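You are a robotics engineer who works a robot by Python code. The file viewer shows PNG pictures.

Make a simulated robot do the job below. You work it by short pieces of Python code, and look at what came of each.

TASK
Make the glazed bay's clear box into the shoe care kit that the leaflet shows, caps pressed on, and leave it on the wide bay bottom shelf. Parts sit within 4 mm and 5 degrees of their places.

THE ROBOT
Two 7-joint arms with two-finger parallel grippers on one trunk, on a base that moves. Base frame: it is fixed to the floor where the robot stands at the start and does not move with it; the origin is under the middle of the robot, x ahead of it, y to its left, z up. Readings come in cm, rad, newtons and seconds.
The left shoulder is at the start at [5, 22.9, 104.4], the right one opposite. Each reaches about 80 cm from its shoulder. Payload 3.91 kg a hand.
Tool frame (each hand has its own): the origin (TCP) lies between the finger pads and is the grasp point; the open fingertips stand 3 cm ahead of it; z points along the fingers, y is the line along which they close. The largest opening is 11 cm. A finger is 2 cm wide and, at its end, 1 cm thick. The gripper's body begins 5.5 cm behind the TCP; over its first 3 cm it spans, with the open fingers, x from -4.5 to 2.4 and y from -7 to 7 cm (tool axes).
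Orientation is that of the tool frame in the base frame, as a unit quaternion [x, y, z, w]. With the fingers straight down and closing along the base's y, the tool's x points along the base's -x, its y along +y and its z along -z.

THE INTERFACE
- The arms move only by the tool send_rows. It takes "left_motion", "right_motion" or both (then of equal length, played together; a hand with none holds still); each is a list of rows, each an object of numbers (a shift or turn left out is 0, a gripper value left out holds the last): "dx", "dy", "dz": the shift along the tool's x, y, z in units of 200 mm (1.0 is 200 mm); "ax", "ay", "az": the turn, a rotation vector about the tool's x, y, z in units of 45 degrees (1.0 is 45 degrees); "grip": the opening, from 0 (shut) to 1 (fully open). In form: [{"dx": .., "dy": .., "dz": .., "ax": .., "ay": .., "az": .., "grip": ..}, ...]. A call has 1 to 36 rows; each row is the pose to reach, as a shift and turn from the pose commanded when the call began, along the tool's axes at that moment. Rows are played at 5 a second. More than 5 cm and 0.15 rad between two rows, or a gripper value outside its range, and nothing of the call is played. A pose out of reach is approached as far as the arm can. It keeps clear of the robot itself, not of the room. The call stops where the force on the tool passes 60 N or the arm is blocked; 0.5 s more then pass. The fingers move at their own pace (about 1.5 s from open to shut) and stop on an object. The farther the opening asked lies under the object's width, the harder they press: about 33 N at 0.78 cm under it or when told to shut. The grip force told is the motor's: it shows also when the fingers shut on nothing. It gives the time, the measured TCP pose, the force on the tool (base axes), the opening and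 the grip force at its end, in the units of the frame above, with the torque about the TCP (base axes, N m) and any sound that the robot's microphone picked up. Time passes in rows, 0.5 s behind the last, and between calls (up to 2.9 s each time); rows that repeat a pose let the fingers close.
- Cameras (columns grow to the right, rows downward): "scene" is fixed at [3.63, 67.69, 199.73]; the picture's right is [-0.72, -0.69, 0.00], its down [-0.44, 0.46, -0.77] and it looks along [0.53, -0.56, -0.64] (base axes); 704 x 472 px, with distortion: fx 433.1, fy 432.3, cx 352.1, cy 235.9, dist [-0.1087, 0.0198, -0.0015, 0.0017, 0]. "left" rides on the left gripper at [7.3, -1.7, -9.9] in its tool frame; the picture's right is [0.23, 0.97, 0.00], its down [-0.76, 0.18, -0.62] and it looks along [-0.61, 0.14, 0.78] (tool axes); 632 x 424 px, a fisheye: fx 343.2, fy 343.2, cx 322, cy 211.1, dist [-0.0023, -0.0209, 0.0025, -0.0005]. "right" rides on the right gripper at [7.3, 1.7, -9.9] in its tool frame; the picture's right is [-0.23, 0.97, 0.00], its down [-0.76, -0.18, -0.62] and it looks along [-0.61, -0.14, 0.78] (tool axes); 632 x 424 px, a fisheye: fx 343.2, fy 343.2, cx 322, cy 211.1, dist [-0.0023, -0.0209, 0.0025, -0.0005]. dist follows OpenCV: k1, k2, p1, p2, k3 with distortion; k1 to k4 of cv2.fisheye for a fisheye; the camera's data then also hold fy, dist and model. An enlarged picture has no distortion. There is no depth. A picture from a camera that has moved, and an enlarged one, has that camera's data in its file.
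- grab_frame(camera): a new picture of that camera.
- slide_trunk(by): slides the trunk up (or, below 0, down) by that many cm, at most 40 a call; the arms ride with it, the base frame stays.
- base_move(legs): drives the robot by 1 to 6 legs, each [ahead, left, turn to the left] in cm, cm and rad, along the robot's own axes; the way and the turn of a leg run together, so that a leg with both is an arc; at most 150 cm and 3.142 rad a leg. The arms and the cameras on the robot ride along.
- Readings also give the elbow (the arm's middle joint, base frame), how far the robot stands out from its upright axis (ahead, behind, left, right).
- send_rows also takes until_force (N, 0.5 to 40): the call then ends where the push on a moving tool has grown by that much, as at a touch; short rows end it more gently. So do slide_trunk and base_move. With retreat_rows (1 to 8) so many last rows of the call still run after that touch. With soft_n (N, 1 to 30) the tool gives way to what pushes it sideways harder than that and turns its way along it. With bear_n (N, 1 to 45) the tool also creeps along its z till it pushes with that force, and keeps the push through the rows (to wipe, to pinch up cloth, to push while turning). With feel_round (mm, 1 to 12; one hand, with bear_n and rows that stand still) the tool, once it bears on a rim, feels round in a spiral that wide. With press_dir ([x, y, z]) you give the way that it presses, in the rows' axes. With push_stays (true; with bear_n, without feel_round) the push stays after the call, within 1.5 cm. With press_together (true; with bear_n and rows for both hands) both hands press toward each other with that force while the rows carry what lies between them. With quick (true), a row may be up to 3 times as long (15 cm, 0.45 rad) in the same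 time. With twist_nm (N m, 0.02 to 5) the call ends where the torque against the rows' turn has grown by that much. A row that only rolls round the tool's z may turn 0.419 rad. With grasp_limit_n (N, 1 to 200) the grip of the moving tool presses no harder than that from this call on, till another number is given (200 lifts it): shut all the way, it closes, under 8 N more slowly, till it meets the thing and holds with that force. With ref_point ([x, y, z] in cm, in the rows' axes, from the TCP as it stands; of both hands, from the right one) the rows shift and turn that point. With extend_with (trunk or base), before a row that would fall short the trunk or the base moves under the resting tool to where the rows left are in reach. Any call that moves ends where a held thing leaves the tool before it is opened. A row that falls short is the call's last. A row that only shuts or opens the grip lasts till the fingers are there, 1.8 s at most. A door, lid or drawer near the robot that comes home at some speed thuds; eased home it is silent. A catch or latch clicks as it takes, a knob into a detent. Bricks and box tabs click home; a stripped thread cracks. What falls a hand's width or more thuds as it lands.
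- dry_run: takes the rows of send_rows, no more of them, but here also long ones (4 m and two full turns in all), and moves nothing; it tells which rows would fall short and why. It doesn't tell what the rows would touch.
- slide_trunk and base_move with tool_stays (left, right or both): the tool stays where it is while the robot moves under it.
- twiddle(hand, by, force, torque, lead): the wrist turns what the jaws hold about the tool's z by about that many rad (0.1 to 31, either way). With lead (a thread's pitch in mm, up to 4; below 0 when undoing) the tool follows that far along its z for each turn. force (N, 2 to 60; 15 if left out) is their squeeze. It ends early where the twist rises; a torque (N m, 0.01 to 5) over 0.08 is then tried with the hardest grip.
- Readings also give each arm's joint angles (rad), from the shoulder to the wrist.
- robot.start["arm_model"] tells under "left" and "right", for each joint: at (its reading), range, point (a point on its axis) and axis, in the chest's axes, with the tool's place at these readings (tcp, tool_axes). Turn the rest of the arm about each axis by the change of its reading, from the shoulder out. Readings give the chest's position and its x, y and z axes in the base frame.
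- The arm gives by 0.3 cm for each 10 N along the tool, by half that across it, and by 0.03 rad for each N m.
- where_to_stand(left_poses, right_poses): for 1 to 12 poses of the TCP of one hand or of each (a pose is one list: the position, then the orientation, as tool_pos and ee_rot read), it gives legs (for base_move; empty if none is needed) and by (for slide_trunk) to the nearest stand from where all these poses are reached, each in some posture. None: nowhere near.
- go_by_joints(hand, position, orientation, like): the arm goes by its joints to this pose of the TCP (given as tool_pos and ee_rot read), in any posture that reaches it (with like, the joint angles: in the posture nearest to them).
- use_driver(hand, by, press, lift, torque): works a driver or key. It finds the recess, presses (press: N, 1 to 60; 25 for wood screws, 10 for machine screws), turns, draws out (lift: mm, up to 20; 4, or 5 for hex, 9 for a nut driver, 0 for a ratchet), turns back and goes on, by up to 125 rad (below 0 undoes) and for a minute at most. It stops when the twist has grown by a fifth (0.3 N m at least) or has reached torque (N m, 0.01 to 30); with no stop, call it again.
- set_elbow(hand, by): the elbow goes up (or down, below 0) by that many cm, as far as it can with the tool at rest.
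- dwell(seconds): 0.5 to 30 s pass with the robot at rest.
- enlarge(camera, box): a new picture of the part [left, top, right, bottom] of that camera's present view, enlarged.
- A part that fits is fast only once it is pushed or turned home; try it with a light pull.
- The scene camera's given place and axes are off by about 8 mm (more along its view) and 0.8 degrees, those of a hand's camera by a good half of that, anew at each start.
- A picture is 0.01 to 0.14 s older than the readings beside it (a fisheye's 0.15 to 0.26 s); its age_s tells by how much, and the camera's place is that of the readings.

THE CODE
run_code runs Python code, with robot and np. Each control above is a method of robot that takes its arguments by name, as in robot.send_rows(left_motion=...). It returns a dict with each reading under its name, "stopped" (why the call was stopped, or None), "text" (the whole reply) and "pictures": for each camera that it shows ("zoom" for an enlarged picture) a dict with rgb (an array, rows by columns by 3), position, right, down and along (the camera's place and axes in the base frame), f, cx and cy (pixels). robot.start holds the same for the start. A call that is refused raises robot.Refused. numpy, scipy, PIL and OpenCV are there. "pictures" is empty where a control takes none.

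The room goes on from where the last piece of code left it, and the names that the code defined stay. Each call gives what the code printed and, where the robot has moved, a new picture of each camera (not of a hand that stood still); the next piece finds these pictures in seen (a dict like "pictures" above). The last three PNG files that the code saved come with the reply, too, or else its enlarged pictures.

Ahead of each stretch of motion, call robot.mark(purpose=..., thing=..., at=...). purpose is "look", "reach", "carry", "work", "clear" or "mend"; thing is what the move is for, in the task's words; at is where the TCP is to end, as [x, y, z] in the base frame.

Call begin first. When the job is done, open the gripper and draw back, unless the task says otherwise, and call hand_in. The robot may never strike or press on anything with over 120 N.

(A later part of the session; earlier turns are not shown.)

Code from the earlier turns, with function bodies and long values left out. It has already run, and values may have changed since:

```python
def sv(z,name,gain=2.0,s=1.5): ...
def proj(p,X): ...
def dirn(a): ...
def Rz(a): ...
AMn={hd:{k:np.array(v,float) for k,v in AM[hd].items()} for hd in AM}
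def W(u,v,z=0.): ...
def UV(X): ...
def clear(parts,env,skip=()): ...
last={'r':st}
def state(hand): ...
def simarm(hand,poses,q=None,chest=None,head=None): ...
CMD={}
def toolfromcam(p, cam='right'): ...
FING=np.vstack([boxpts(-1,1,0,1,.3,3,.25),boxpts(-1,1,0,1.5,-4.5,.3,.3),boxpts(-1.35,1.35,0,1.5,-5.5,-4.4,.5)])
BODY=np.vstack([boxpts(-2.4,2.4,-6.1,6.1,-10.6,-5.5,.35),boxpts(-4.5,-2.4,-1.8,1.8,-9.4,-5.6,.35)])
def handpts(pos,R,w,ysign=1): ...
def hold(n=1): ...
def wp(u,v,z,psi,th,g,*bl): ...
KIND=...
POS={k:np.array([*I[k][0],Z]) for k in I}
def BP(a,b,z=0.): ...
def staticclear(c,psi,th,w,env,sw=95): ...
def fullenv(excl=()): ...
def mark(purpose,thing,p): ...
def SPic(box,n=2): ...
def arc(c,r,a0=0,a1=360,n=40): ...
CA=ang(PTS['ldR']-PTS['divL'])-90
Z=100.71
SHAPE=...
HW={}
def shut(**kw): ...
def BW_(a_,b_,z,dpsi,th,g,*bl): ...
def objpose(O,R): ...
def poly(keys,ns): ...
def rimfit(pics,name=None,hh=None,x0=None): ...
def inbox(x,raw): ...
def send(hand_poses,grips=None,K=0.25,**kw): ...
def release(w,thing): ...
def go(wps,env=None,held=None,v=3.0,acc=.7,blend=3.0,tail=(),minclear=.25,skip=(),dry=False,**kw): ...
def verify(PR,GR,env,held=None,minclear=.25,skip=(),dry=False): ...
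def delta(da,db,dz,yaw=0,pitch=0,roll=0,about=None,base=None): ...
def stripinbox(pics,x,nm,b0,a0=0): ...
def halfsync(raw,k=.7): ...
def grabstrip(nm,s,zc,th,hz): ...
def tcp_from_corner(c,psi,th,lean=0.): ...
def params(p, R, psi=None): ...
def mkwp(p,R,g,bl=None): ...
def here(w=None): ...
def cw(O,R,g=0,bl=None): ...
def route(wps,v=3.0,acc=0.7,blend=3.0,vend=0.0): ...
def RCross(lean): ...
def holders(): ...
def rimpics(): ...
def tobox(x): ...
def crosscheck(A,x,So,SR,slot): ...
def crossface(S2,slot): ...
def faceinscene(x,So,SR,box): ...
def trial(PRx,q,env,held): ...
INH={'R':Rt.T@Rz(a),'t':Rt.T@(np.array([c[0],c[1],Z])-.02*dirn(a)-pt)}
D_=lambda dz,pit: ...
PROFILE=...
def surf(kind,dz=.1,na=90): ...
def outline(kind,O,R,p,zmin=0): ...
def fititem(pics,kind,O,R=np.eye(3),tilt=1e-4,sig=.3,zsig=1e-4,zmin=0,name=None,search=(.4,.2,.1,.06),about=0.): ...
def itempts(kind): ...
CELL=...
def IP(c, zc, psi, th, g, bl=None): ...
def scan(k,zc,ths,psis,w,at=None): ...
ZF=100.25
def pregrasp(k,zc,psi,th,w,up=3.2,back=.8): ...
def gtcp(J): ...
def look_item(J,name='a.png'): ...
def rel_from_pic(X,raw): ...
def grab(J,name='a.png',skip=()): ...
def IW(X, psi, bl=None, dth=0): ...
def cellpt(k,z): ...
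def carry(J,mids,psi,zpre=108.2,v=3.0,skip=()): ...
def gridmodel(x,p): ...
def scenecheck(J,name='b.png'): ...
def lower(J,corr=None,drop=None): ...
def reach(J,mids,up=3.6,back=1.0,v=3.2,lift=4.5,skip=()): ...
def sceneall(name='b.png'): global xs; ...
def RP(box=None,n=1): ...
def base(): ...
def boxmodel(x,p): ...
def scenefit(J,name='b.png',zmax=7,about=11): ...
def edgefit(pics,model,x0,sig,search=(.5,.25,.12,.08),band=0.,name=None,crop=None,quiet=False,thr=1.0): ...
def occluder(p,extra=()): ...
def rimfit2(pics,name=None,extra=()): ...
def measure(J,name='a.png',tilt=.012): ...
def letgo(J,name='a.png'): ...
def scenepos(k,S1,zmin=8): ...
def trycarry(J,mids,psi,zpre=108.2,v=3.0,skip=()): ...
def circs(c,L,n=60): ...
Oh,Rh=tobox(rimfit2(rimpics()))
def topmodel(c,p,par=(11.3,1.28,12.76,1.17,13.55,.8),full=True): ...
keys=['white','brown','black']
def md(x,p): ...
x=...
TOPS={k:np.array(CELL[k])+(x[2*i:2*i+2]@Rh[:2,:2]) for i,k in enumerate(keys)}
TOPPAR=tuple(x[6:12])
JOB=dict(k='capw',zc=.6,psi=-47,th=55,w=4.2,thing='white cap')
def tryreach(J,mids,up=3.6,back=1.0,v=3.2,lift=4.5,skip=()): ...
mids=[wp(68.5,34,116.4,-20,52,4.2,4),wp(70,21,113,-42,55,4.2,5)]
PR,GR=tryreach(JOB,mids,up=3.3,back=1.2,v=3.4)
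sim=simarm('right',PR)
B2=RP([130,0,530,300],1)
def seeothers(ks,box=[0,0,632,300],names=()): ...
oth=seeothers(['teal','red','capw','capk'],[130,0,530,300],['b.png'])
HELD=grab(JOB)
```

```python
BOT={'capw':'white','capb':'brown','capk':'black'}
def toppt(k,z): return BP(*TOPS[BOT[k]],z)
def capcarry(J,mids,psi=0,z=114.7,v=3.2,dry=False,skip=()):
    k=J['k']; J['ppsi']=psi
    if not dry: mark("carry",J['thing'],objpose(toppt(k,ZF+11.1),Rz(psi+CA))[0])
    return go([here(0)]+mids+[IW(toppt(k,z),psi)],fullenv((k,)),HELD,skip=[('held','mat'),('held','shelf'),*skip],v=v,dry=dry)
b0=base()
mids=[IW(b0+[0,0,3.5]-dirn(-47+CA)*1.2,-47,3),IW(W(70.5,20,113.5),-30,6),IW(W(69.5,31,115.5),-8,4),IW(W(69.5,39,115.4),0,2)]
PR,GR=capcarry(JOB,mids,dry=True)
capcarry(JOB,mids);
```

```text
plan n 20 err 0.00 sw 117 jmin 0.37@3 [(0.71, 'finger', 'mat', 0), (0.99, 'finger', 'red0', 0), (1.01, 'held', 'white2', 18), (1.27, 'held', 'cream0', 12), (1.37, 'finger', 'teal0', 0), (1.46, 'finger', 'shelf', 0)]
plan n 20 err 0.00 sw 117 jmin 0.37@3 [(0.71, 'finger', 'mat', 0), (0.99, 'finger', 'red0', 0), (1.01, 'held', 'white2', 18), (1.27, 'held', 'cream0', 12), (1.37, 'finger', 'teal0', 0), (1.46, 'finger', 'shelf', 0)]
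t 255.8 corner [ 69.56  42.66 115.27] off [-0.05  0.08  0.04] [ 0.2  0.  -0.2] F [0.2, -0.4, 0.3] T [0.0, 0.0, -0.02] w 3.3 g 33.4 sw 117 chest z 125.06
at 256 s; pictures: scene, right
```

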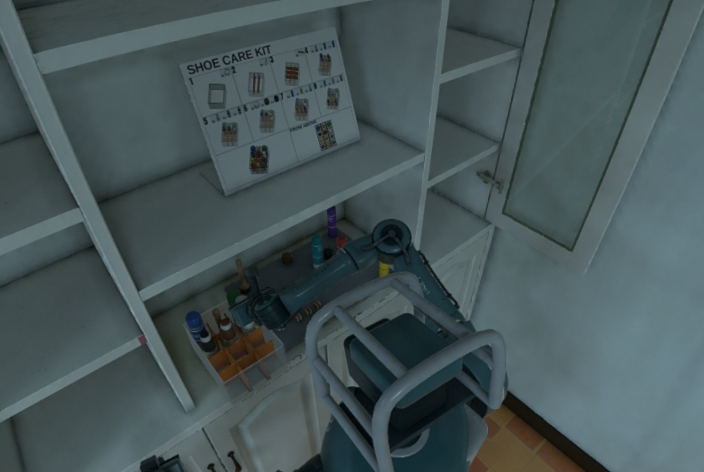

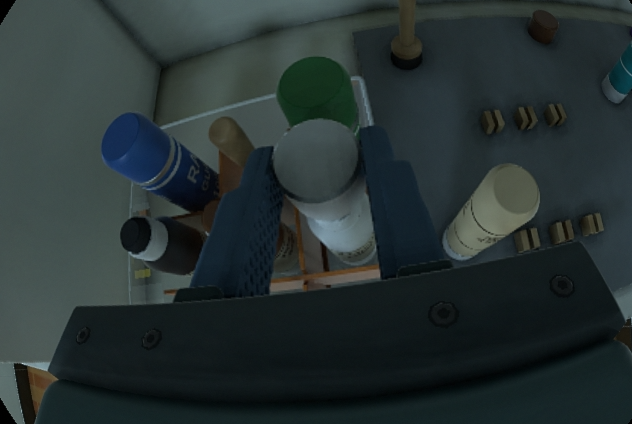

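```python
def capmeasure(J,ref=None,refbox=None):
    k=J['k']; G=RP([235,80,425,290],2); pt,Rt=toolfromcam(G['raw']); A=rimpics(); x=rimfit2(A); Oh,Rh=tobox(x)
    Oc,Rc=fititem([G],'cap',pt+Rt@INH['t'],Rt@INH['R'],tilt=.012,sig=.1,zsig=.08,search=(.15,.08,.04),name='a.png',about=1.6)
    qc=(Oc-Oh)@Rh; q0=(pt+Rt@INH['t']-Oh)@Rh
    c=Oh+Rh@[*TOPS[BOT[k]],ZF]; P,T=outline('bottle',c,np.eye(3),G); m=P[:,2]<10.4; P,T=P[m],T[m]
    a=np.degrees(np.arctan2(*(G['position']-c)[[1,0]])); 
    xb=edgefit([G],lambda x,p:(P+c+[x[0],x[1],0],T),[0,0],[.2,.2],search=(.2,.1,.05),quiet=True,name='b.png'); qb=(c+[xb[0],xb[1],0]-Oh)@Rh
    print('cap',qc.round(2),'as gripped',q0.round(2),'lean',np.degrees((Rc[:,2]@Rh)[:2]).round(1),'| bottle body',qb[:2].round(2),'earlier',TOPS[BOT[k]].round(2))
    if ref:
        cr=Oh+Rh@[*TOPS[ref],ZF]; uv=proj(RP()['raw'] if 0 else RP(),cr+[0,0,12.6]); Gr=RP([int(uv[0]-45),int(uv[1]-45),int(uv[0]+45),int(uv[1]+45)],2)
        xr=edgefit([Gr],lambda x,p:topmodel(cr+x,p,TOPPAR),[0,0,0],[.2,.2,.1],search=(.2,.1,.05,.03),quiet=True,name='c.png',thr=.5); print(ref,'top is off by',(xr@Rh).round(2))
    J.update(qc=qc,q0=q0,qb=qb,G2=G)
capmeasure(JOB,'black')
```

```text
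box [66.54 48.36] yaw -0.13 rim z 111.05
cap [  2.98  -5.86 114.67] as gripped [  2.95  -5.9  114.72] lean [-0.5 -0.7] | bottle body [ 2.88 -5.73] earlier [ 2.81 -5.8 ]
black top is off by [-0.03  0.04 -0.01]
at 256 s; pictures: a.png, b.png, c.png
```

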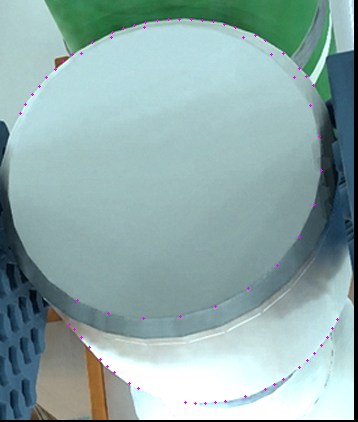

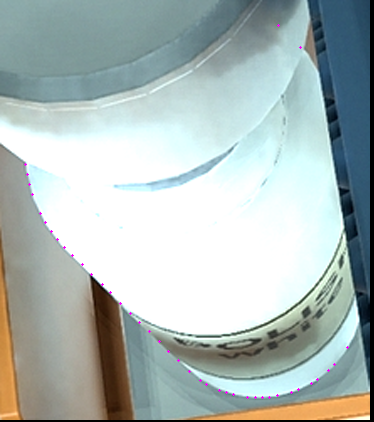

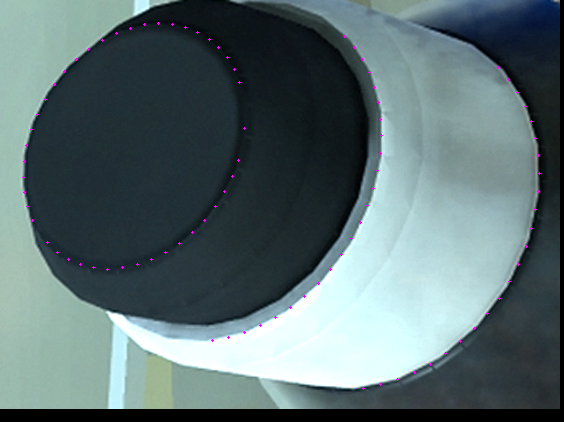

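```python
Sx=SPic([218,290,278,335],3); sv(Sx,'a.png',2.4,1.2)
```

```text
at 256 s; pictures: a.png
```

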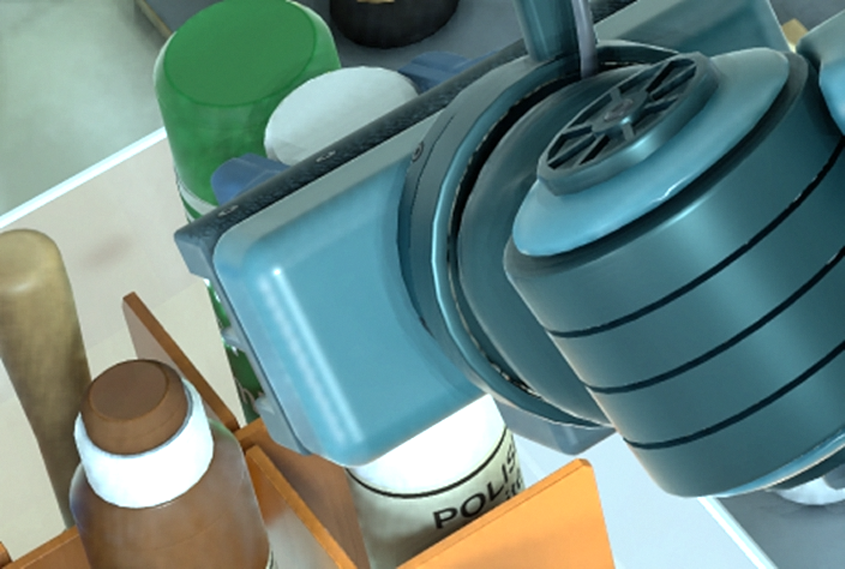

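```python
def capz(): p,R=state('right')[:2]; return (p+R@INH['t'])[2]
def capdown(J,corr,zend=110.9,force=5):
    d=(base()[2]+J['qc'][2]+J['q0'][2])/3-zend
    PR=poly([delta(*corr,-.5),delta(*corr,-d)],[2,int(np.ceil((d-.5)/.25))]); verify(PR,None,fullenv((J['k'],BOT[J['k']])),None,minclear=.1)
    r=send(PR,until_force=force); print('cap base z by readings %.2f'%capz()); return r
r=capdown(JOB,(-.11,.12)); print(r['text'])
```

```text
plan n 16 err 0.00 sw 117 jmin 0.57@5 [(0.44, 'finger', 'wR', 15), (1.15, 'finger', 'brown0', 15), (1.62, 'finger', 'brown1', 9), (1.82, 'finger', 'brown2', 15), (2.52, 'finger', 'green0', 5), (2.65, 'body', 'wR', 15)]
t 259.8 corner [ 69.51  42.75 111.86] off [-0.    0.04  0.39] [ 0.  -0.5 -0.2] F [-0.4, 0.0, 0.6] T [-0.01, -0.03, 0.0] w 3.3 g 32.9 sw 117 chest z 125.07
  >> stopped in row 16 (right hand): the force on the tool changed by as much as was asked; the commanded pose now lies on the row's line, as far along as the tool got
cap base z by readings 111.32
t: 259.8
left_tool_pos: [57.12, 71.94, 106.21]
left_ee_rot: [0.113, 0.917, -0.047, 0.38]
left_force: [-0.4, 0.4, -0.1]
left_ft_torque: [0.0, -0.02, -0.01]
left_width: 0.46
left_grip_force: 0.1
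left_joint angles: [1.934, 1.873, -2.129, 2.464, -2.26, 0.853, -2.466]
left_elbow: [20.49, 94.05, 121.39]
right_tool_pos: [71.74, 35.38, 114.38]
right_ee_rot: [0.884, -0.049, 0.465, 0.025]
right_force: [-0.4, 0.0, 0.6]
right_ft_torque: [-0.01, -0.03, 0.0]
right_width: 3.3
right_grip_force: 32.9
right_joint angles: [1.929, 0.206, -1.963, 1.768, -2.297, 1.264, 1.806]
right_elbow: [47.52, 9.63, 135.38]
right joints allow a turn about the tool's z of: [1.745, -5.236]
trunk travel left (down, up): [-47.1, 3.2]
robot x, y, heading: [16.6, 40.96, -0.109]
stands out: [58.4, 29.5, 59.8, 33.3]
chest position: [16.64, 40.95, 125.07]
chest axes: [[0.9943, -0.1065, 0.0002], [0.1065, 0.9943, 0.0], [-0.0002, 0.0, 1.0]]
stopped in row 16 (right hand): the force on the tool changed by as much as was asked; the commanded pose now lies on the row's line, as far along as the tool got
at 260 s; pictures: scene, right
```

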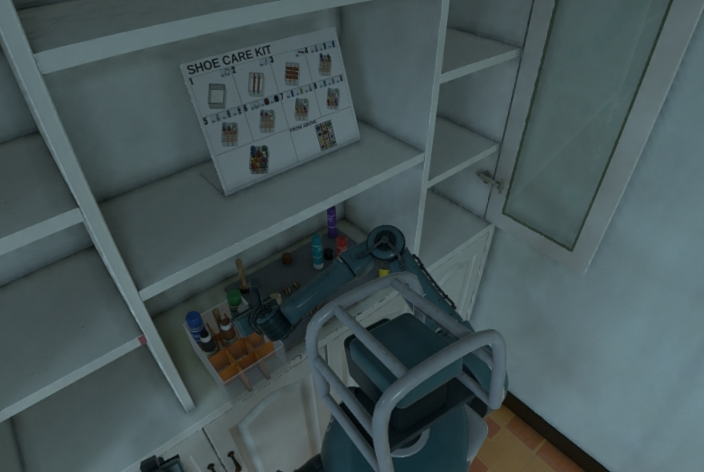

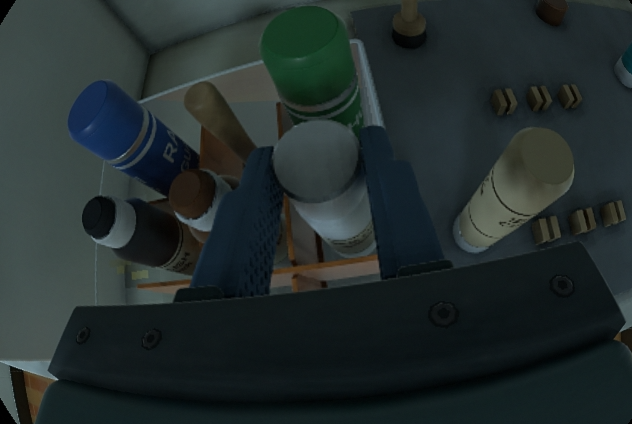

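```python
def cappress(J,F=25,n=6):
    p,R=CMD['right']; mark("work",J['thing'],p-[0,0,.2]); z0=capz()
    r=send(hold(n),bear_n=F,press_dir=[float(v) for v in (R.T@[0,0,-1.]).round(4)]); print('cap base z %.2f -> %.2f'%(z0,capz())); return r
r=cappress(JOB); print(r['text'])
```

```text
t 261.2 corner [ 69.54  42.68 111.8 ] off [-0.   -0.07 -0.08] [-0.1 -0.8 -0.2] F [-0.7, -1.7, 25.2] T [-0.2, -0.18, -0.04] w 3.3 g 32.9 sw 117 chest z 125.12
  >> heard: snap
cap base z 111.32 -> 111.27
t: 261.2
left_tool_pos: [56.99, 72.04, 106.24]
left_ee_rot: [0.113, 0.916, -0.046, 0.382]
left_force: [-0.3, 0.3, -0.8]
left_mean force: [-0.16, -0.01, -0.14]
left_ft_torque: [0.01, 0.0, -0.01]
left_width: 0.46
left_grip_force: 0.0
left_joint angles: [1.934, 1.873, -2.131, 2.464, -2.262, 0.852, -2.466]
left_elbow: [20.81, 93.91, 121.63]
right_tool_pos: [71.73, 35.31, 114.3]
right_ee_rot: [0.88, -0.05, 0.471, 0.026]
right_force: [-0.7, -1.7, 25.2]
right_mean force: [-0.46, -1.44, 18.27]
right_ft_torque: [-0.2, -0.18, -0.04]
right_width: 3.3
right_grip_force: 32.9
right_joint angles: [1.918, 0.204, -1.965, 1.765, -2.32, 1.271, 1.815]
right_elbow: [47.56, 10.35, 134.82]
right joints allow a turn about the tool's z of: [1.745, -5.236]
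trunk travel left (down, up): [-47.1, 3.2]
robot x, y, heading: [16.61, 40.96, -0.109]
stands out: [58.4, 29.5, 59.7, 33.2]
chest position: [16.32, 41.0, 125.12]
chest axes: [[0.9943, -0.1065, 0.0024], [0.1065, 0.9943, 0.0002], [-0.0024, 0.0, 1.0]]
heard: snap
at 261 s; pictures: scene
```

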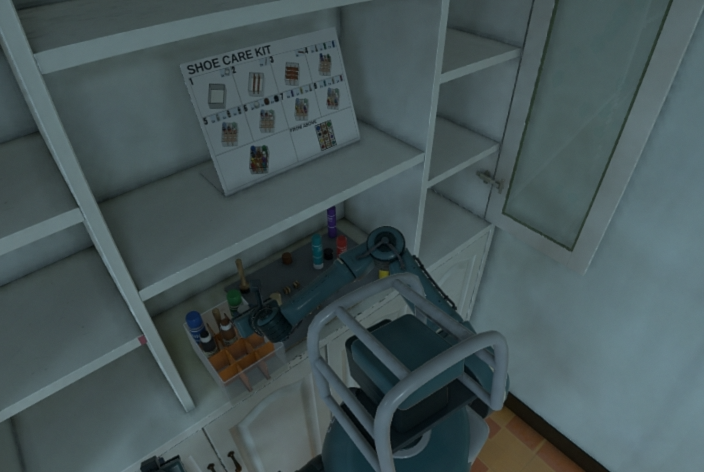

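```python
def dw(s=.5):
    r=robot.dwell(seconds=s); last['r']={**last['r'],**{k:v for k,v in r.items() if k not in('pictures','text')}}
    p,R=state('right')[:2]; print('F',r['right_force'],r.get('right_mean force'),'corner',UV(p+R@[-1,0,3]).round(2),'tilt',np.degrees(params(p,R)[2]) if 0 else round(params(p,R)[2],2)); return r
r=dw()
```

```text
F [0.3, -1.1, 25.0] [-0.18, -1.93, 24.85] corner [ 69.54  42.68 111.81] tilt 56.41
at 262 s; pictures: scene
```

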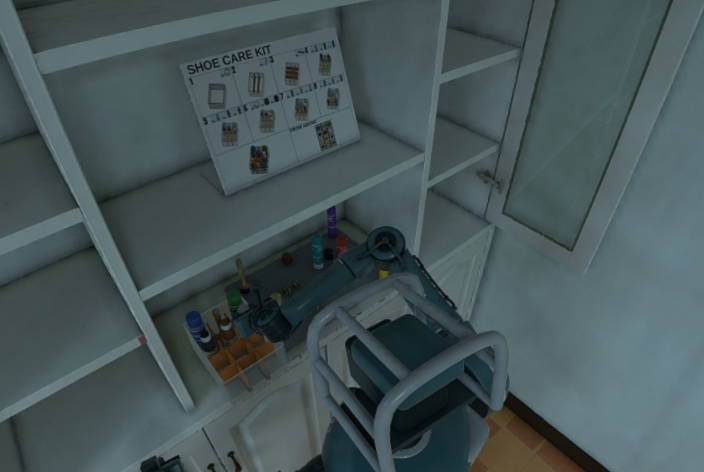

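```python
def capfree(J,up=.52):
    k=J['k']; p,_=state('right')[:2]; R=Rz(J['ppsi']+CA)@INH['R'].T; CMD['right']=(p-[0,0,.55],R)
    mark("clear",J['thing'],p); q=(CMD['right'][0]+[0,0,up],R)
    r=send([(CMD['right'][0]+[0,0,up*.6],R),q,q,q],[0,0,0,J['w']],K=.7); HW['w']=0
    KIND[BOT[k]]='capped'; POS.pop(k,None); return r
SHAPE['capped']=[(1.82,0,11.0),(1.7,11.0,13.9)]
PROFILE['capped']=[(0,1.65),(0.2,1.81),(10.3,1.81),(10.9,1.65),(11.03,1.55),(11.04,1.7),(13.69,1.7),(13.84,1.56)]
def capcheck(J,name='a.png'):
    b=BOT[J['k']]; A=rimpics(); x=rimfit2(A); G=RP([210,20,430,300]); Oh,Rh=tobox(x)
    O,Ro=fititem([G],'capped',Oh+Rh@[*TOPS[b],ZF],name=name,search=(.2,.1,.06,.04)); q=(O-Oh)@Rh; print(b,'stands off its place by',(q[:2]-CELL[b]).round(2)); POS[b]=BP(q[0],q[1],ZF)
JOB['w']=4.4
capfree(JOB); capcheck(JOB)
```

```text
t 262.8 corner [ 69.37  42.7  110.95] off [-0.1  -0.   -0.78] [0.2 0.  0. ] F [0.0, 0.0, -0.3] T [-0.01, 0.0, 0.03] w 4.41 g 0.1 sw 116 chest z 125.04
box [66.7  48.32] yaw -0.10 rim z 111.07
white stands off its place by [0.19 0.05]
at 263 s; pictures: scene, right, a.png
```

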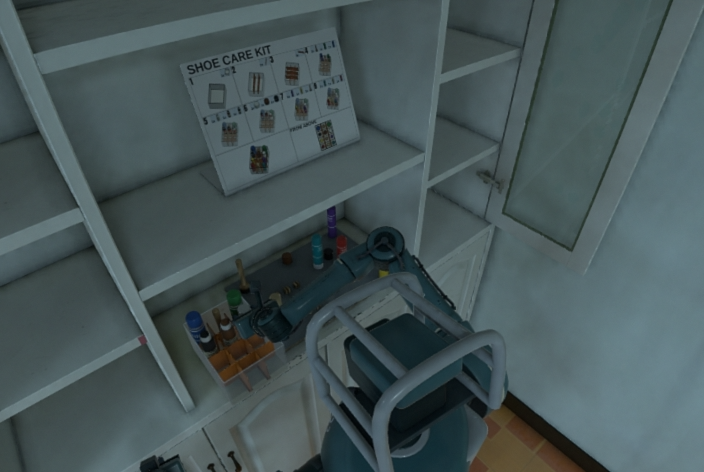

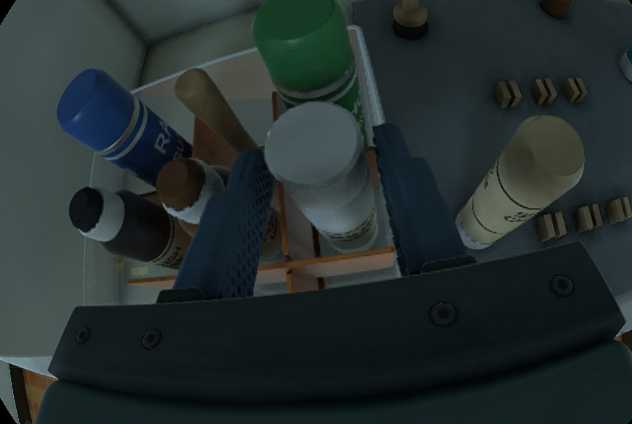

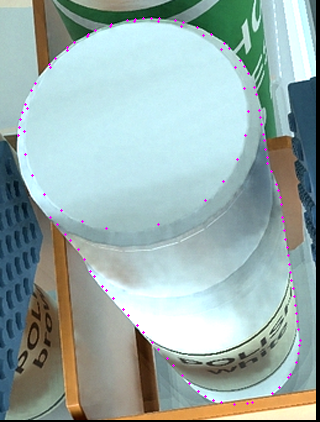

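```python
CMD['right']=(state('right')[0],CMD['right'][1])
EOFF=0.15
env=fullenv(('capb',))
for th in(45,50,55):
    for ps in(-35,-28,-22):
        g=IP(POS['capb'],.6,ps,th,4.4); cl=staticclear(g[:3],g[3],th,4.4,{k:v for k,v in env.items() if k not in('mat','shelf')},sw=105); print(th,ps,cl)
JOB=dict(k='capb',zc=.6,psi=-27,th=52,w=4.4,thing='brown cap')
mids=[wp(70,34,116.2,-8,54,4.4,4),wp(79,23,113,-25,52,4.4,6)]
PR,GR=tryreach(JOB,mids,up=3.3,back=1.2,v=3.4,lift=5.0)
```

```text
45 -35 (2.39, 'body', 'teal0')
45 -28 (1.91, 'body', 'teal0')
45 -22 (1.4, 'body', 'teal0')
50 -35 (2.49, 'body', 'teal0')
50 -28 (1.91, 'body', 'teal0')
50 -22 (1.4, 'body', 'teal0')
55 -35 (2.32, 'body', 'holders')
55 -28 (1.94, 'body', 'teal0')
55 -22 (1.4, 'body', 'teal0')
plan n 21 err 0.00 sw 115 jmin 0.51@3 [(0.11, 'finger', 'wR', 0), (0.34, 'finger', 'white0', 0), (0.45, 'finger', 'white1', 0), (0.62, 'finger', 'brown0', 0), (1.09, 'finger', 'brown1', 0), (1.32, 'finger', 'capb0', 20)]
at 263 s; pictures: none, as the robot has not moved
```

```python
reach(JOB,mids,up=3.3,back=1.2,v=3.4,lift=5.0,skip=[('finger','wR')]);
```

```text
plan n 21 err 0.00 sw 115 jmin 0.51@3 [(0.34, 'finger', 'white0', 0), (0.45, 'finger', 'white1', 0), (0.62, 'finger', 'brown0', 0), (1.09, 'finger', 'brown1', 0), (1.32, 'finger', 'capb0', 20), (1.35, 'finger', 'brown2', 0)]
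t 267.3 corner [ 88.35  17.37 104.53] off [-0.08  0.15 -0.08] [-0.1 -0.3  0.1] F [1.0, 0.9, -0.5] T [0.02, 0.01, 0.03] w 4.41 g 0.0 sw 114 chest z 125.19
capb seen at [ 89.37  16.99 100.71] moved from map [ 0.02  0.24 -0.  ] pic-cmd [-0.05  0.05 -0.13]
at 267 s; pictures: scene, right, a.png
```

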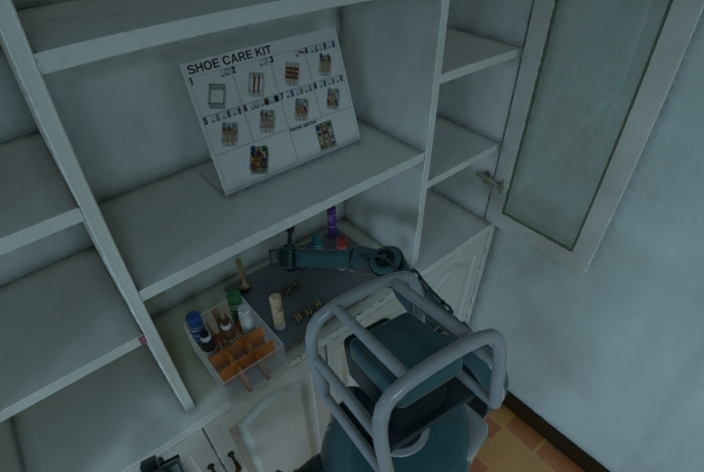

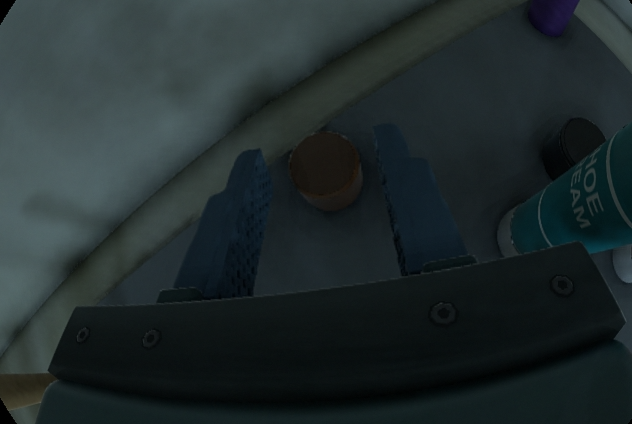

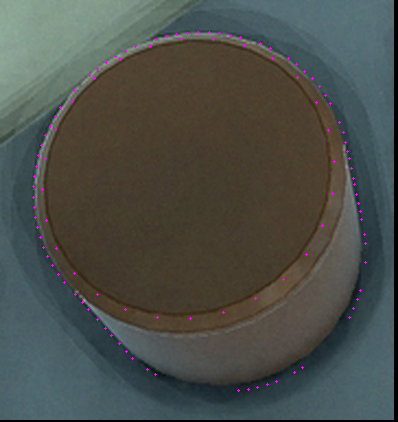

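```python
HELD=grab(JOB)
b0=base()
mids=[IW(b0+[0,0,4]-dirn(-27+CA)*.8,-27,3),IW(W(80,24,113),-18,6),IW(W(69.5,33,115.7),-4,5),IW(W(69.3,45,115.4),0,2)]
PR,GR=capcarry(JOB,mids,dry=True,v=3.4)
```

```text
plan n 6 err 0.00 sw 114 jmin 0.54@3 [(0.44, 'finger', 'capb0', 2), (0.62, 'finger', 'mat', 5), (1.37, 'finger', 'shelf', 5), (1.98, 'body', 'teal0', 1), (2.63, 'body', 'holders', 5), (3.16, 'body', 'mat', 5)]
t 269.5 corner [ 89.56  16.84 101.31] off [-0.   -0.03 -0.07] [-0.1 -0.3  0.1] F [0.8, -0.6, -0.1] T [0.0, -0.03, 0.01] w 3.3 g 32.7 sw 114 chest z 125.19
in hand: axis off centre -0.01, behind corner 0.18, base below corner 0.61
plan n 21 err 0.00 sw 115 jmin 0.46@2 [(0.78, 'finger', 'mat', 0), (1.0, 'held', 'white1', 17), (1.02, 'held', 'brown2', 19), (1.27, 'held', 'cream0', 11), (1.41, 'finger', 'white1', 18), (1.53, 'finger', 'shelf', 0)]
at 270 s; pictures: scene, right, a.png
```

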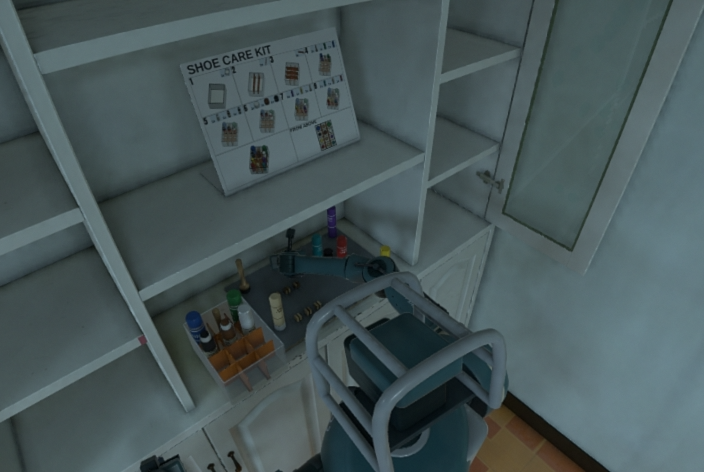

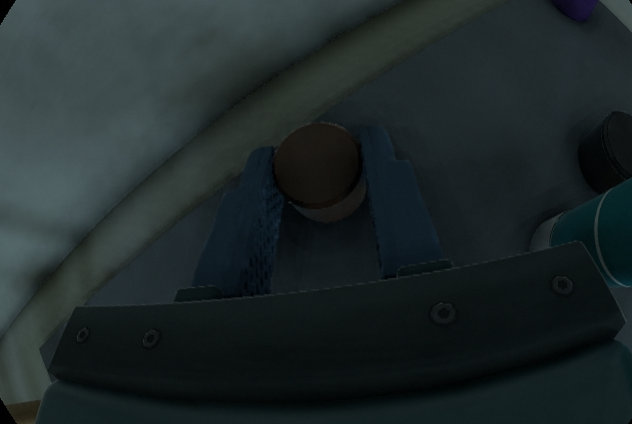

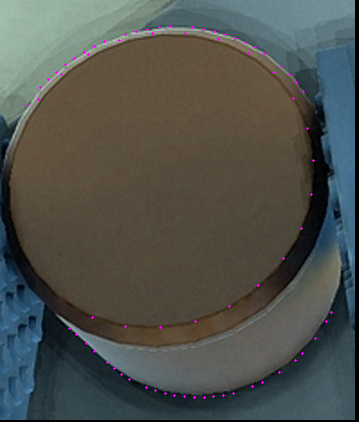

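```python
capcarry(JOB,mids,v=3.4); capmeasure(JOB,'black')
```

```text
plan n 21 err 0.00 sw 115 jmin 0.46@2 [(0.78, 'finger', 'mat', 0), (1.0, 'held', 'white1', 17), (1.02, 'held', 'brown2', 19), (1.27, 'held', 'cream0', 11), (1.41, 'finger', 'white1', 18), (1.53, 'finger', 'shelf', 0)]
t 274.0 corner [ 69.84  48.23 115.22] off [ 0.15 -0.1  -0.08] [-0.1  0.2 -0.1] F [-0.1, -0.5, -0.2] T [0.04, -0.02, 0.0] w 3.3 g 33.1 sw 117 chest z 125.07
box [66.68 48.65] yaw -0.02 rim z 110.97
cap [  3.06  -0.33 114.71] as gripped [  3.02  -0.37 114.74] lean [ 0.4 -0.4] | bottle body [ 2.88 -0.01] earlier [ 2.8  -0.04]
black top is off by [-0.    0.04  0.  ]
at 274 s; pictures: scene, right, a.png, b.png, c.png
```

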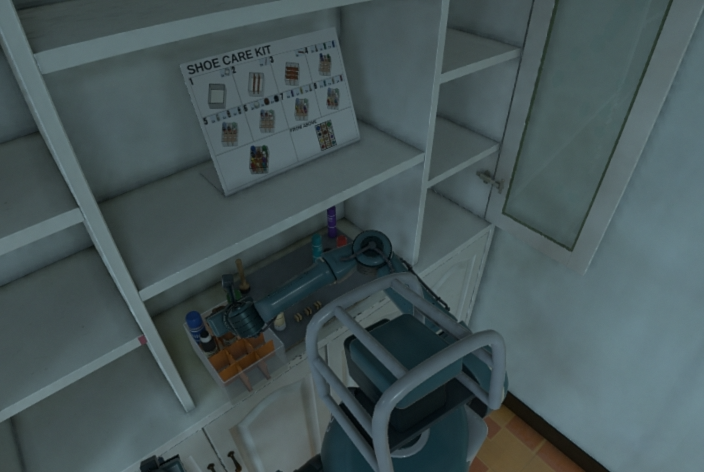

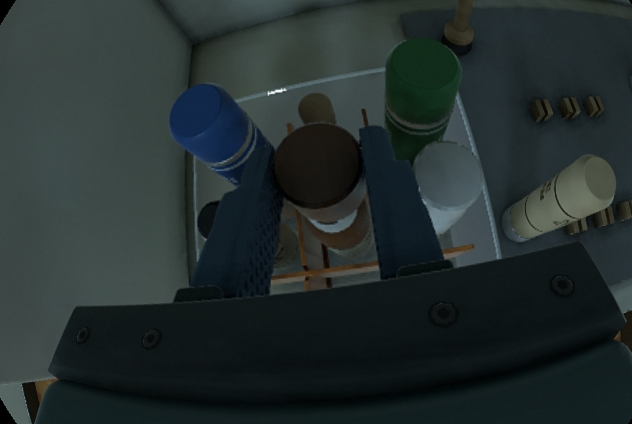

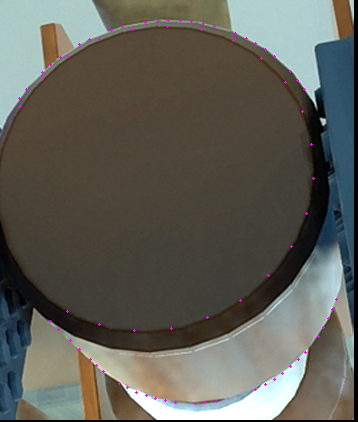

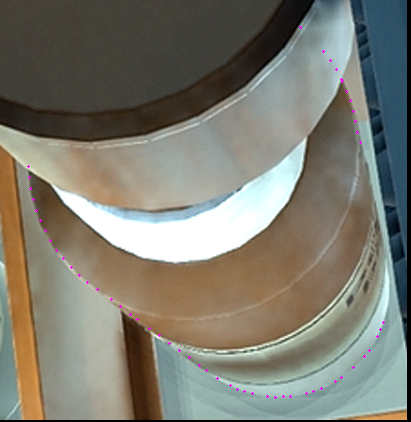

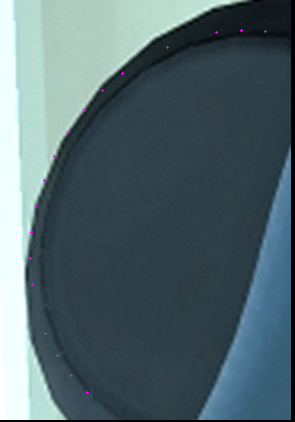

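```python
def collar(J,name='a.png'):
    G=J['G2']; x=rimfit2(rimpics()); Oh,Rh=tobox(x); c=Oh+Rh@[*TOPS[BOT[J['k']]],ZF]; a=np.degrees(np.arctan2(*(G['position']-c)[[1,0]]))
    P,T=arc(c+[0,0,TOPPAR[0]],TOPPAR[1],a-70,a+70,40)
    xb=edgefit([G],lambda x,p:(P+[x[0],x[1],0],T),[0,0],[.2,.2],search=(.2,.1,.05,.03),quiet=True,name=name); print('collar',((c+[xb[0],xb[1],0]-Oh)@Rh)[:2].round(2))
collar(JOB)
```

```text
box [66.68 48.65] yaw -0.03 rim z 110.97
collar [ 2.77 -0.04]
at 274 s; pictures: a.png
```

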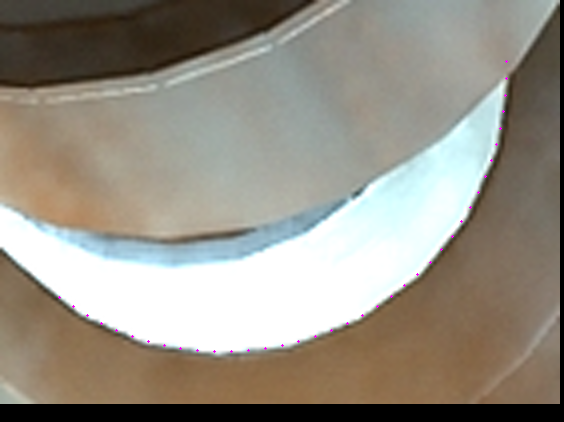

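```python
r=capdown(JOB,(-.24,.31))
if r['stopped'] and capz()<111.65:
    r=cappress(JOB)
```

```text
plan n 16 err 0.00 sw 117 jmin 0.43@2 [(1.13, 'finger', 'black0', 15), (1.43, 'finger', 'white1', 15), (1.53, 'finger', 'white0', 15), (1.6, 'finger', 'black1', 9), (1.74, 'finger', 'black2', 15), (3.24, 'finger', 'blue0', 5)]
t 276.8 corner [ 69.57  48.71 113.31] off [0.08 0.1  1.84] [-0.1  0.1 -0.1] F [-0.2, 0.2, 1.4] T [-0.01, 0.03, -0.05] w 3.3 g 32.9 sw 117 chest z 125.06
  >> stopped in row 11 (right hand): the force on the tool changed by as much as was asked; the commanded pose now lies on the row's line, as far along as the tool got
cap base z by readings 112.70
at 277 s; pictures: scene, right
```

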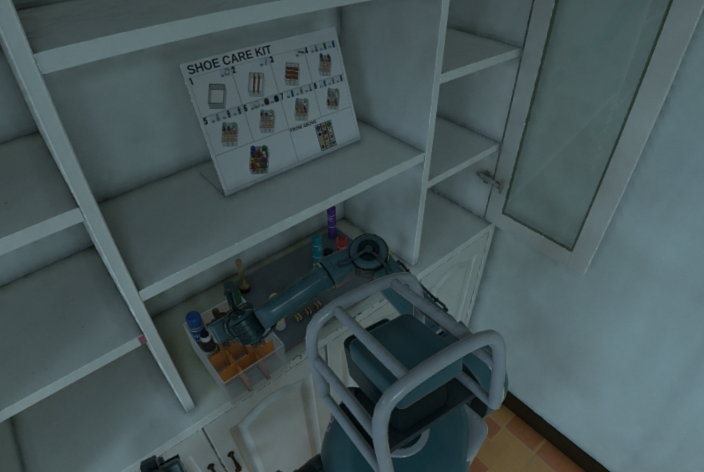

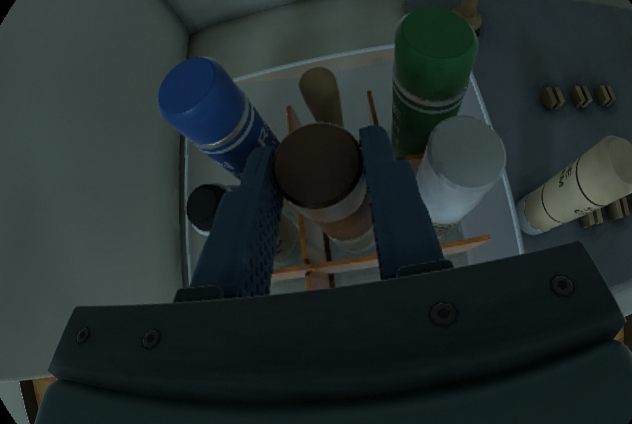

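```python
capmeasure(JOB); collar(JOB,'c.png')
```

```text
box [66.63 48.38] yaw -0.01 rim z 111.02
cap [  2.86   0.21 112.73] as gripped [  2.81   0.19 112.78] lean [ 0.1 -0.1] | bottle body [ 2.86 -0.02] earlier [ 2.8  -0.04]
box [66.63 48.38] yaw -0.01 rim z 111.02
collar [ 2.83 -0.03]
at 277 s; pictures: a.png, b.png, c.png
```

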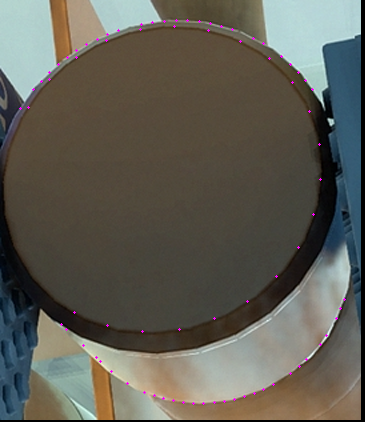

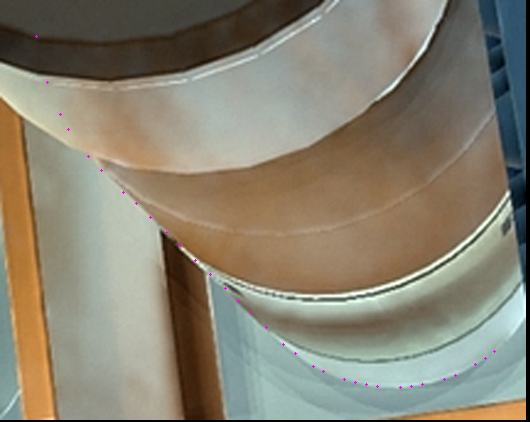

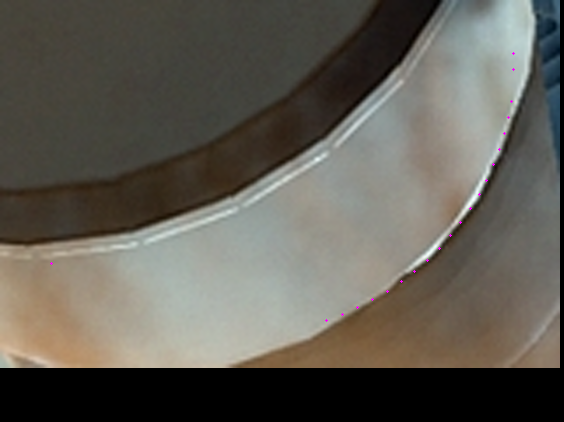

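```python
mark("mend",JOB['thing'],objpose(toppt('capb',ZF+11.1),Rz(CA))[0])
d=capz()-110.9
PR=poly([delta(0,-.2,.08),delta(0,-.2,-d)],[2,int(np.ceil(d/.22))]); r=send(PR,until_force=5); print(capz())
if r['stopped'] and capz()<111.65:
    r=cappress(JOB)
```

```text
t 278.4 corner [ 69.6   48.46 113.2 ] off [ 0.02 -0.05  1.68] [-0.  -0.4  0. ] F [-0.4, -0.7, -0.3] T [-0.01, 0.01, 0.03] w 3.3 g 32.8 sw 117 chest z 125.06
  >> stopped in row 6 (right hand): the force on the tool changed by as much as was asked; the commanded pose now lies on the row's line, as far along as the tool got
112.59464576146138
at 278 s; pictures: scene
```

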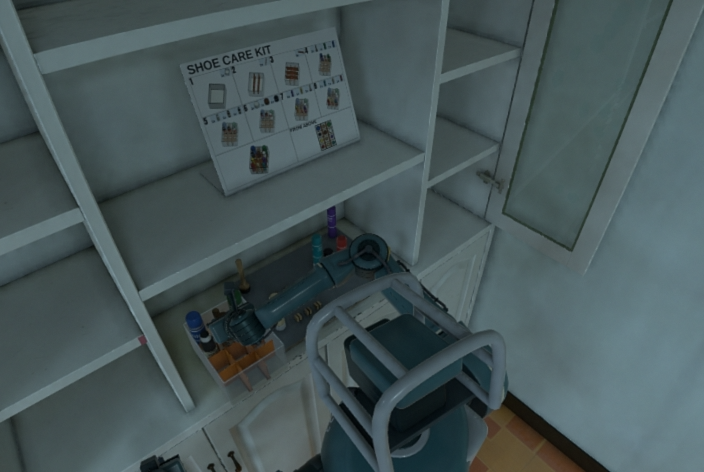

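```python
capmeasure(JOB); sv(RP([250,100,400,270],2),'c.png',2.6,1.2)
```

```text
box [66.6  48.41] yaw -0.08 rim z 111.01
cap [  2.91   0.11 112.66] as gripped [  2.86   0.08 112.71] lean [ 0.  -0.3] | bottle body [ 2.86 -0.02] earlier [ 2.8  -0.04]
at 278 s; pictures: a.png, b.png, c.png
```

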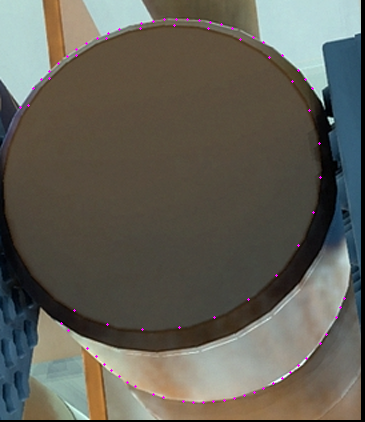

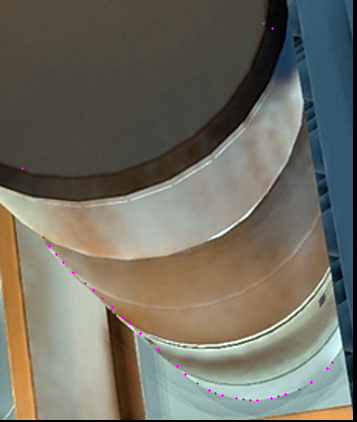

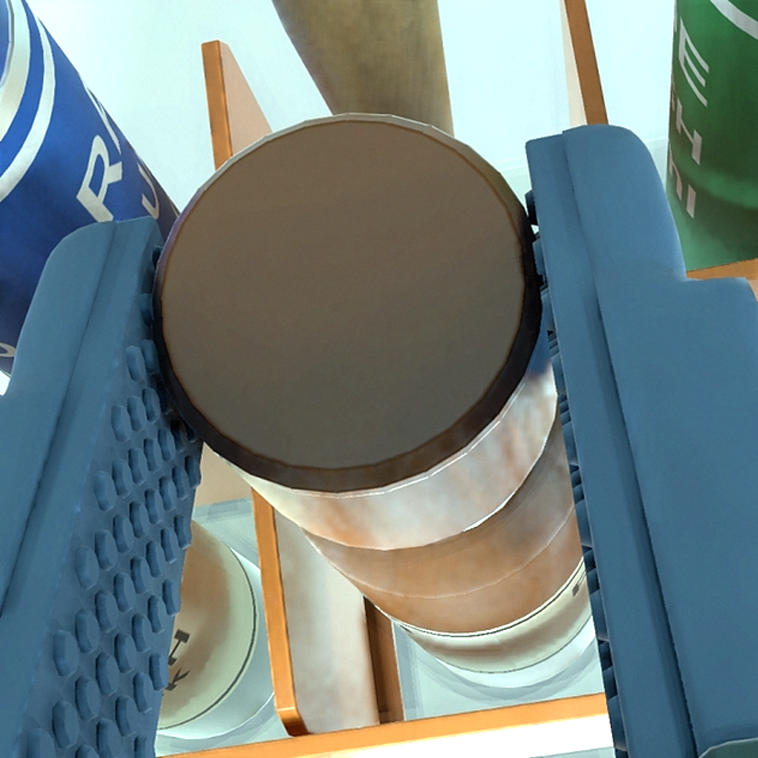

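```python
d=capz()-110.9
PR=poly([delta(-.01,-.03,.2),delta(-.05,-.15,.25),delta(-.05,-.15,-d)],[1,2,int(np.ceil((d+.25)/.22))]); r=send(PR,until_force=5); print(capz())
if r['stopped'] and capz()<111.65:
    r=cappress(JOB)
else: capmeasure(JOB)
```

```text
t 281.6 corner [ 69.6   48.31 111.86] off [ 0.05 -0.    0.35] [-0.  -0.1 -0. ] F [-0.2, 0.5, 2.6] T [0.01, -0.03, -0.05] w 3.3 g 33.0 sw 116 chest z 125.06
  >> stopped in row 12 (right hand): the force on the tool changed by as much as was asked; the commanded pose now lies on the row's line, as far along as the tool got
111.25604302669853
t 283.0 corner [ 69.48  48.34 111.82] off [-0.17  0.03 -0.08] [-0.  -1.1 -0.1] F [-1.5, -1.1, 24.9] T [-0.12, -0.12, -0.02] w 3.3 g 33.1 sw 116 chest z 125.1
  >> heard: snap
cap base z 111.26 -> 111.21
at 283 s; pictures: scene, right
```

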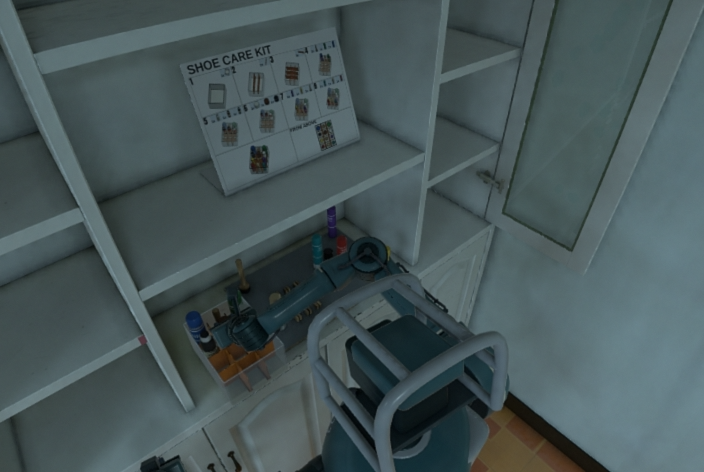

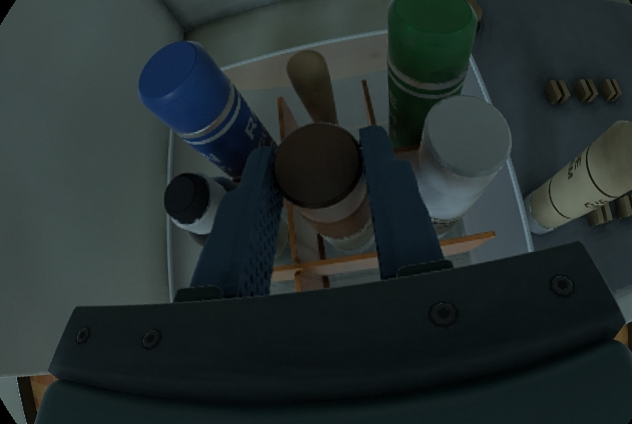

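```python
def capfree(J,sag=1.35,up=1.2):
    k=J['k']; p,_=state('right')[:2]; R=Rz(J['ppsi']+CA)@INH['R'].T; c=p-[0,0,sag]; CMD['right']=(c,R)
    mark("clear",J['thing'],p); q=(c+[0,0,up],R)
    r=send([(c+[0,0,up*.4],R),(c+[0,0,up*.8],R),q,q],[0,0,0,J['w']],K=.7); HW['w']=0
    KIND[BOT[k]]='capped'; POS.pop(k,None); return r
JOB['w']=4.3
capfree(JOB); capcheck(JOB)
```

```text
t 284.1 corner [ 69.53  48.11 111.56] off [ 0.13 -0.24 -0.06] [-0.   0.3  0. ] F [0.0, -0.3, -0.1] T [0.05, -0.02, 0.01] w 4.25 g 0.0 sw 116 chest z 124.98
box [66.72 48.35] yaw -0.07 rim z 111.01
brown stands off its place by [ 0.14 -0.01]
at 284 s; pictures: scene, right, a.png
```

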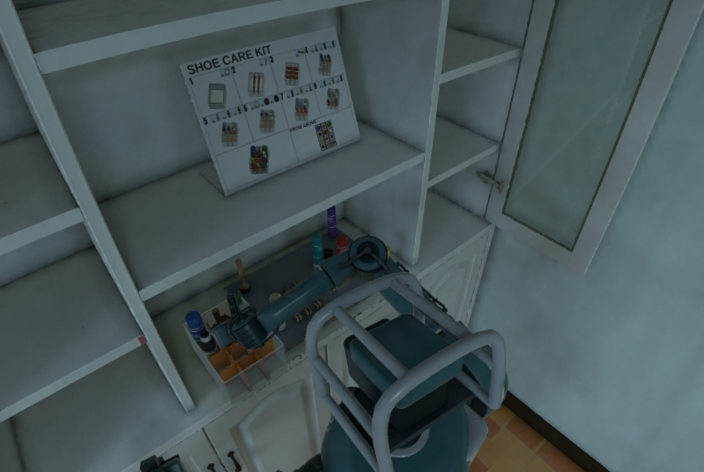

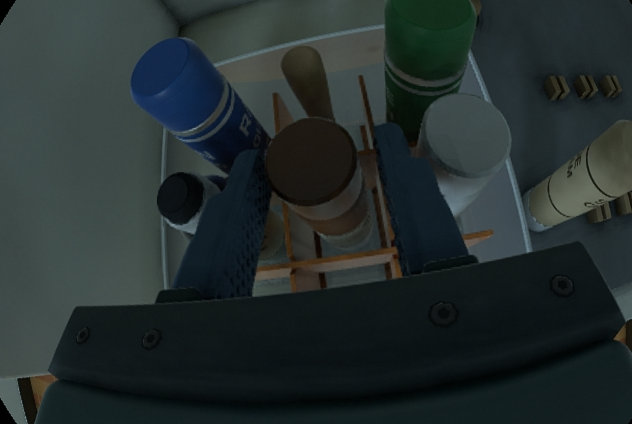

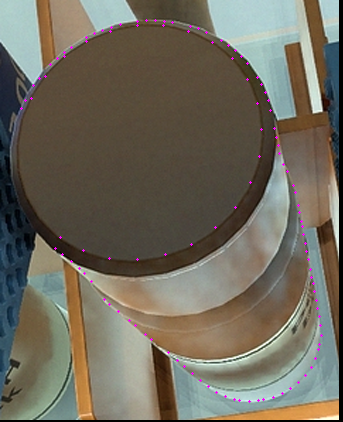

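```python
env=fullenv(('capk',)); env={k:v for k,v in env.items() if k not in('mat','shelf')}
psis=list(range(-100,121,10))
print('   ',' '.join('%5d'%p for p in psis))
for th in (0,5,10,15,20,25,30,35,40,50,60):
    row=[]
    for ps in psis:
        g=IP(POS['capk'],.6,ps,th,4.2); p,R=tcp_from_corner(g[:3],g[3],th); cl=clear(handpts(p,R,4.2),env); row.append(cl[0][0] if cl else 9)
    print('%3d'%th,' '.join('%5.1f'%c for c in row))
print(BODY.min(0),BODY.max(0),FING.min(0),FING.max(0))
for j in range(7): print(j+1,AMn['right']['range'][j])
```

```text
-100   -90   -80   -70   -60   -50   -40   -30   -20   -10     0    10    20    30    40    50    60    70    80    90   100   110   120
  0  -0.8  -0.7  -0.7  -0.5   0.3   0.1   0.0   0.0   0.2  -0.7  -1.5  -1.5  -1.5  -1.4  -1.4  -1.6  -1.2  -0.6  -0.8  -0.7  -0.7  -1.0  -1.4
  5  -0.9  -0.7  -0.7  -1.0  -0.8  -0.8  -0.2  -0.2  -0.8  -1.5  -1.5  -1.5  -1.4  -1.4  -1.4  -1.2  -0.5  -1.0  -0.8  -0.7  -0.7  -1.0  -1.0
 10  -1.2  -1.4  -1.4  -1.5  -1.5  -1.0  -0.6  -1.1  -1.4  -1.4  -1.5  -1.6  -1.5  -1.4  -1.2  -0.4  -1.2  -1.1  -0.8  -0.7  -0.7  -1.0  -0.3
 15  -1.2  -1.4  -1.5  -1.5  -1.5  -1.4  -1.5  -1.5  -1.4  -1.5  -1.4  -1.5  -1.6  -1.3  -0.6  -1.2  -1.5  -1.1  -0.8  -0.7  -0.7  -0.4   0.5
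 20  -2.0  -2.2  -2.2  -2.2  -2.2  -1.9  -1.6  -1.5  -1.4  -1.5  -1.6  -1.5  -1.4  -1.0  -1.4  -1.5  -1.5  -1.1  -0.8  -0.7  -0.5   0.3   1.3
 25  -2.5  -2.6  -2.6  -2.6  -2.6  -2.3  -1.6  -1.6  -1.9  -2.4  -2.6  -2.5  -2.1  -1.5  -1.5  -1.5  -1.5  -1.1  -0.8  -0.6   0.1   1.1   1.1
 30  -2.5  -3.1  -3.1  -3.1  -3.1  -2.3  -1.6  -1.6  -2.4  -3.1  -3.1  -3.1  -2.7  -1.7  -1.6  -1.5  -1.5  -1.1  -0.8  -0.2  -0.2   0.7   0.2
 35  -1.9  -2.7  -3.2  -3.1  -2.5  -1.6  -1.6  -1.5  -2.4  -3.6  -3.8  -3.8  -2.8  -1.6  -1.5  -1.4  -1.5  -1.1  -0.6   0.1  -1.1  -0.2  -0.9
 40  -1.5  -1.7  -2.1  -2.0  -1.6  -1.5  -1.5  -1.5  -1.9  -3.0  -3.7  -3.3  -2.3  -1.5  -1.5  -1.5  -1.5  -1.1  -0.1   0.1  -1.4  -1.1  -1.9
 50  -1.5  -1.5  -1.4  -1.5  -1.6  -1.6  -1.6  -1.6  -1.6  -1.4  -1.8  -1.6  -1.5  -1.5  -1.6  -1.5  -1.1   0.1   0.2  -0.1  -1.4  -1.3  -2.3
 60  -1.5  -1.4  -1.4  -1.5  -1.3  -1.5  -1.5  -1.6  -1.6  -1.4  -1.6  -1.4  -2.4  -1.6  -1.6  -0.8   0.1  -1.3  -2.1  -2.4  -2.1  -1.3  -2.0
[ -4.5  -6.1 -10.6] [ 2.4  6.1 -5.5] [-1.35  0.   -5.5 ] [1.35 1.5  3.  ]
1 [-1.152  2.967]
2 [-0.401  2.566]
3 [-2.566  2.566]
4 [0.035 2.513]
5 [-2.862  2.862]
6 [-2.007  2.007]
7 [-3.002  3.002]
at 284 s; pictures: none, as the robot has not moved
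```

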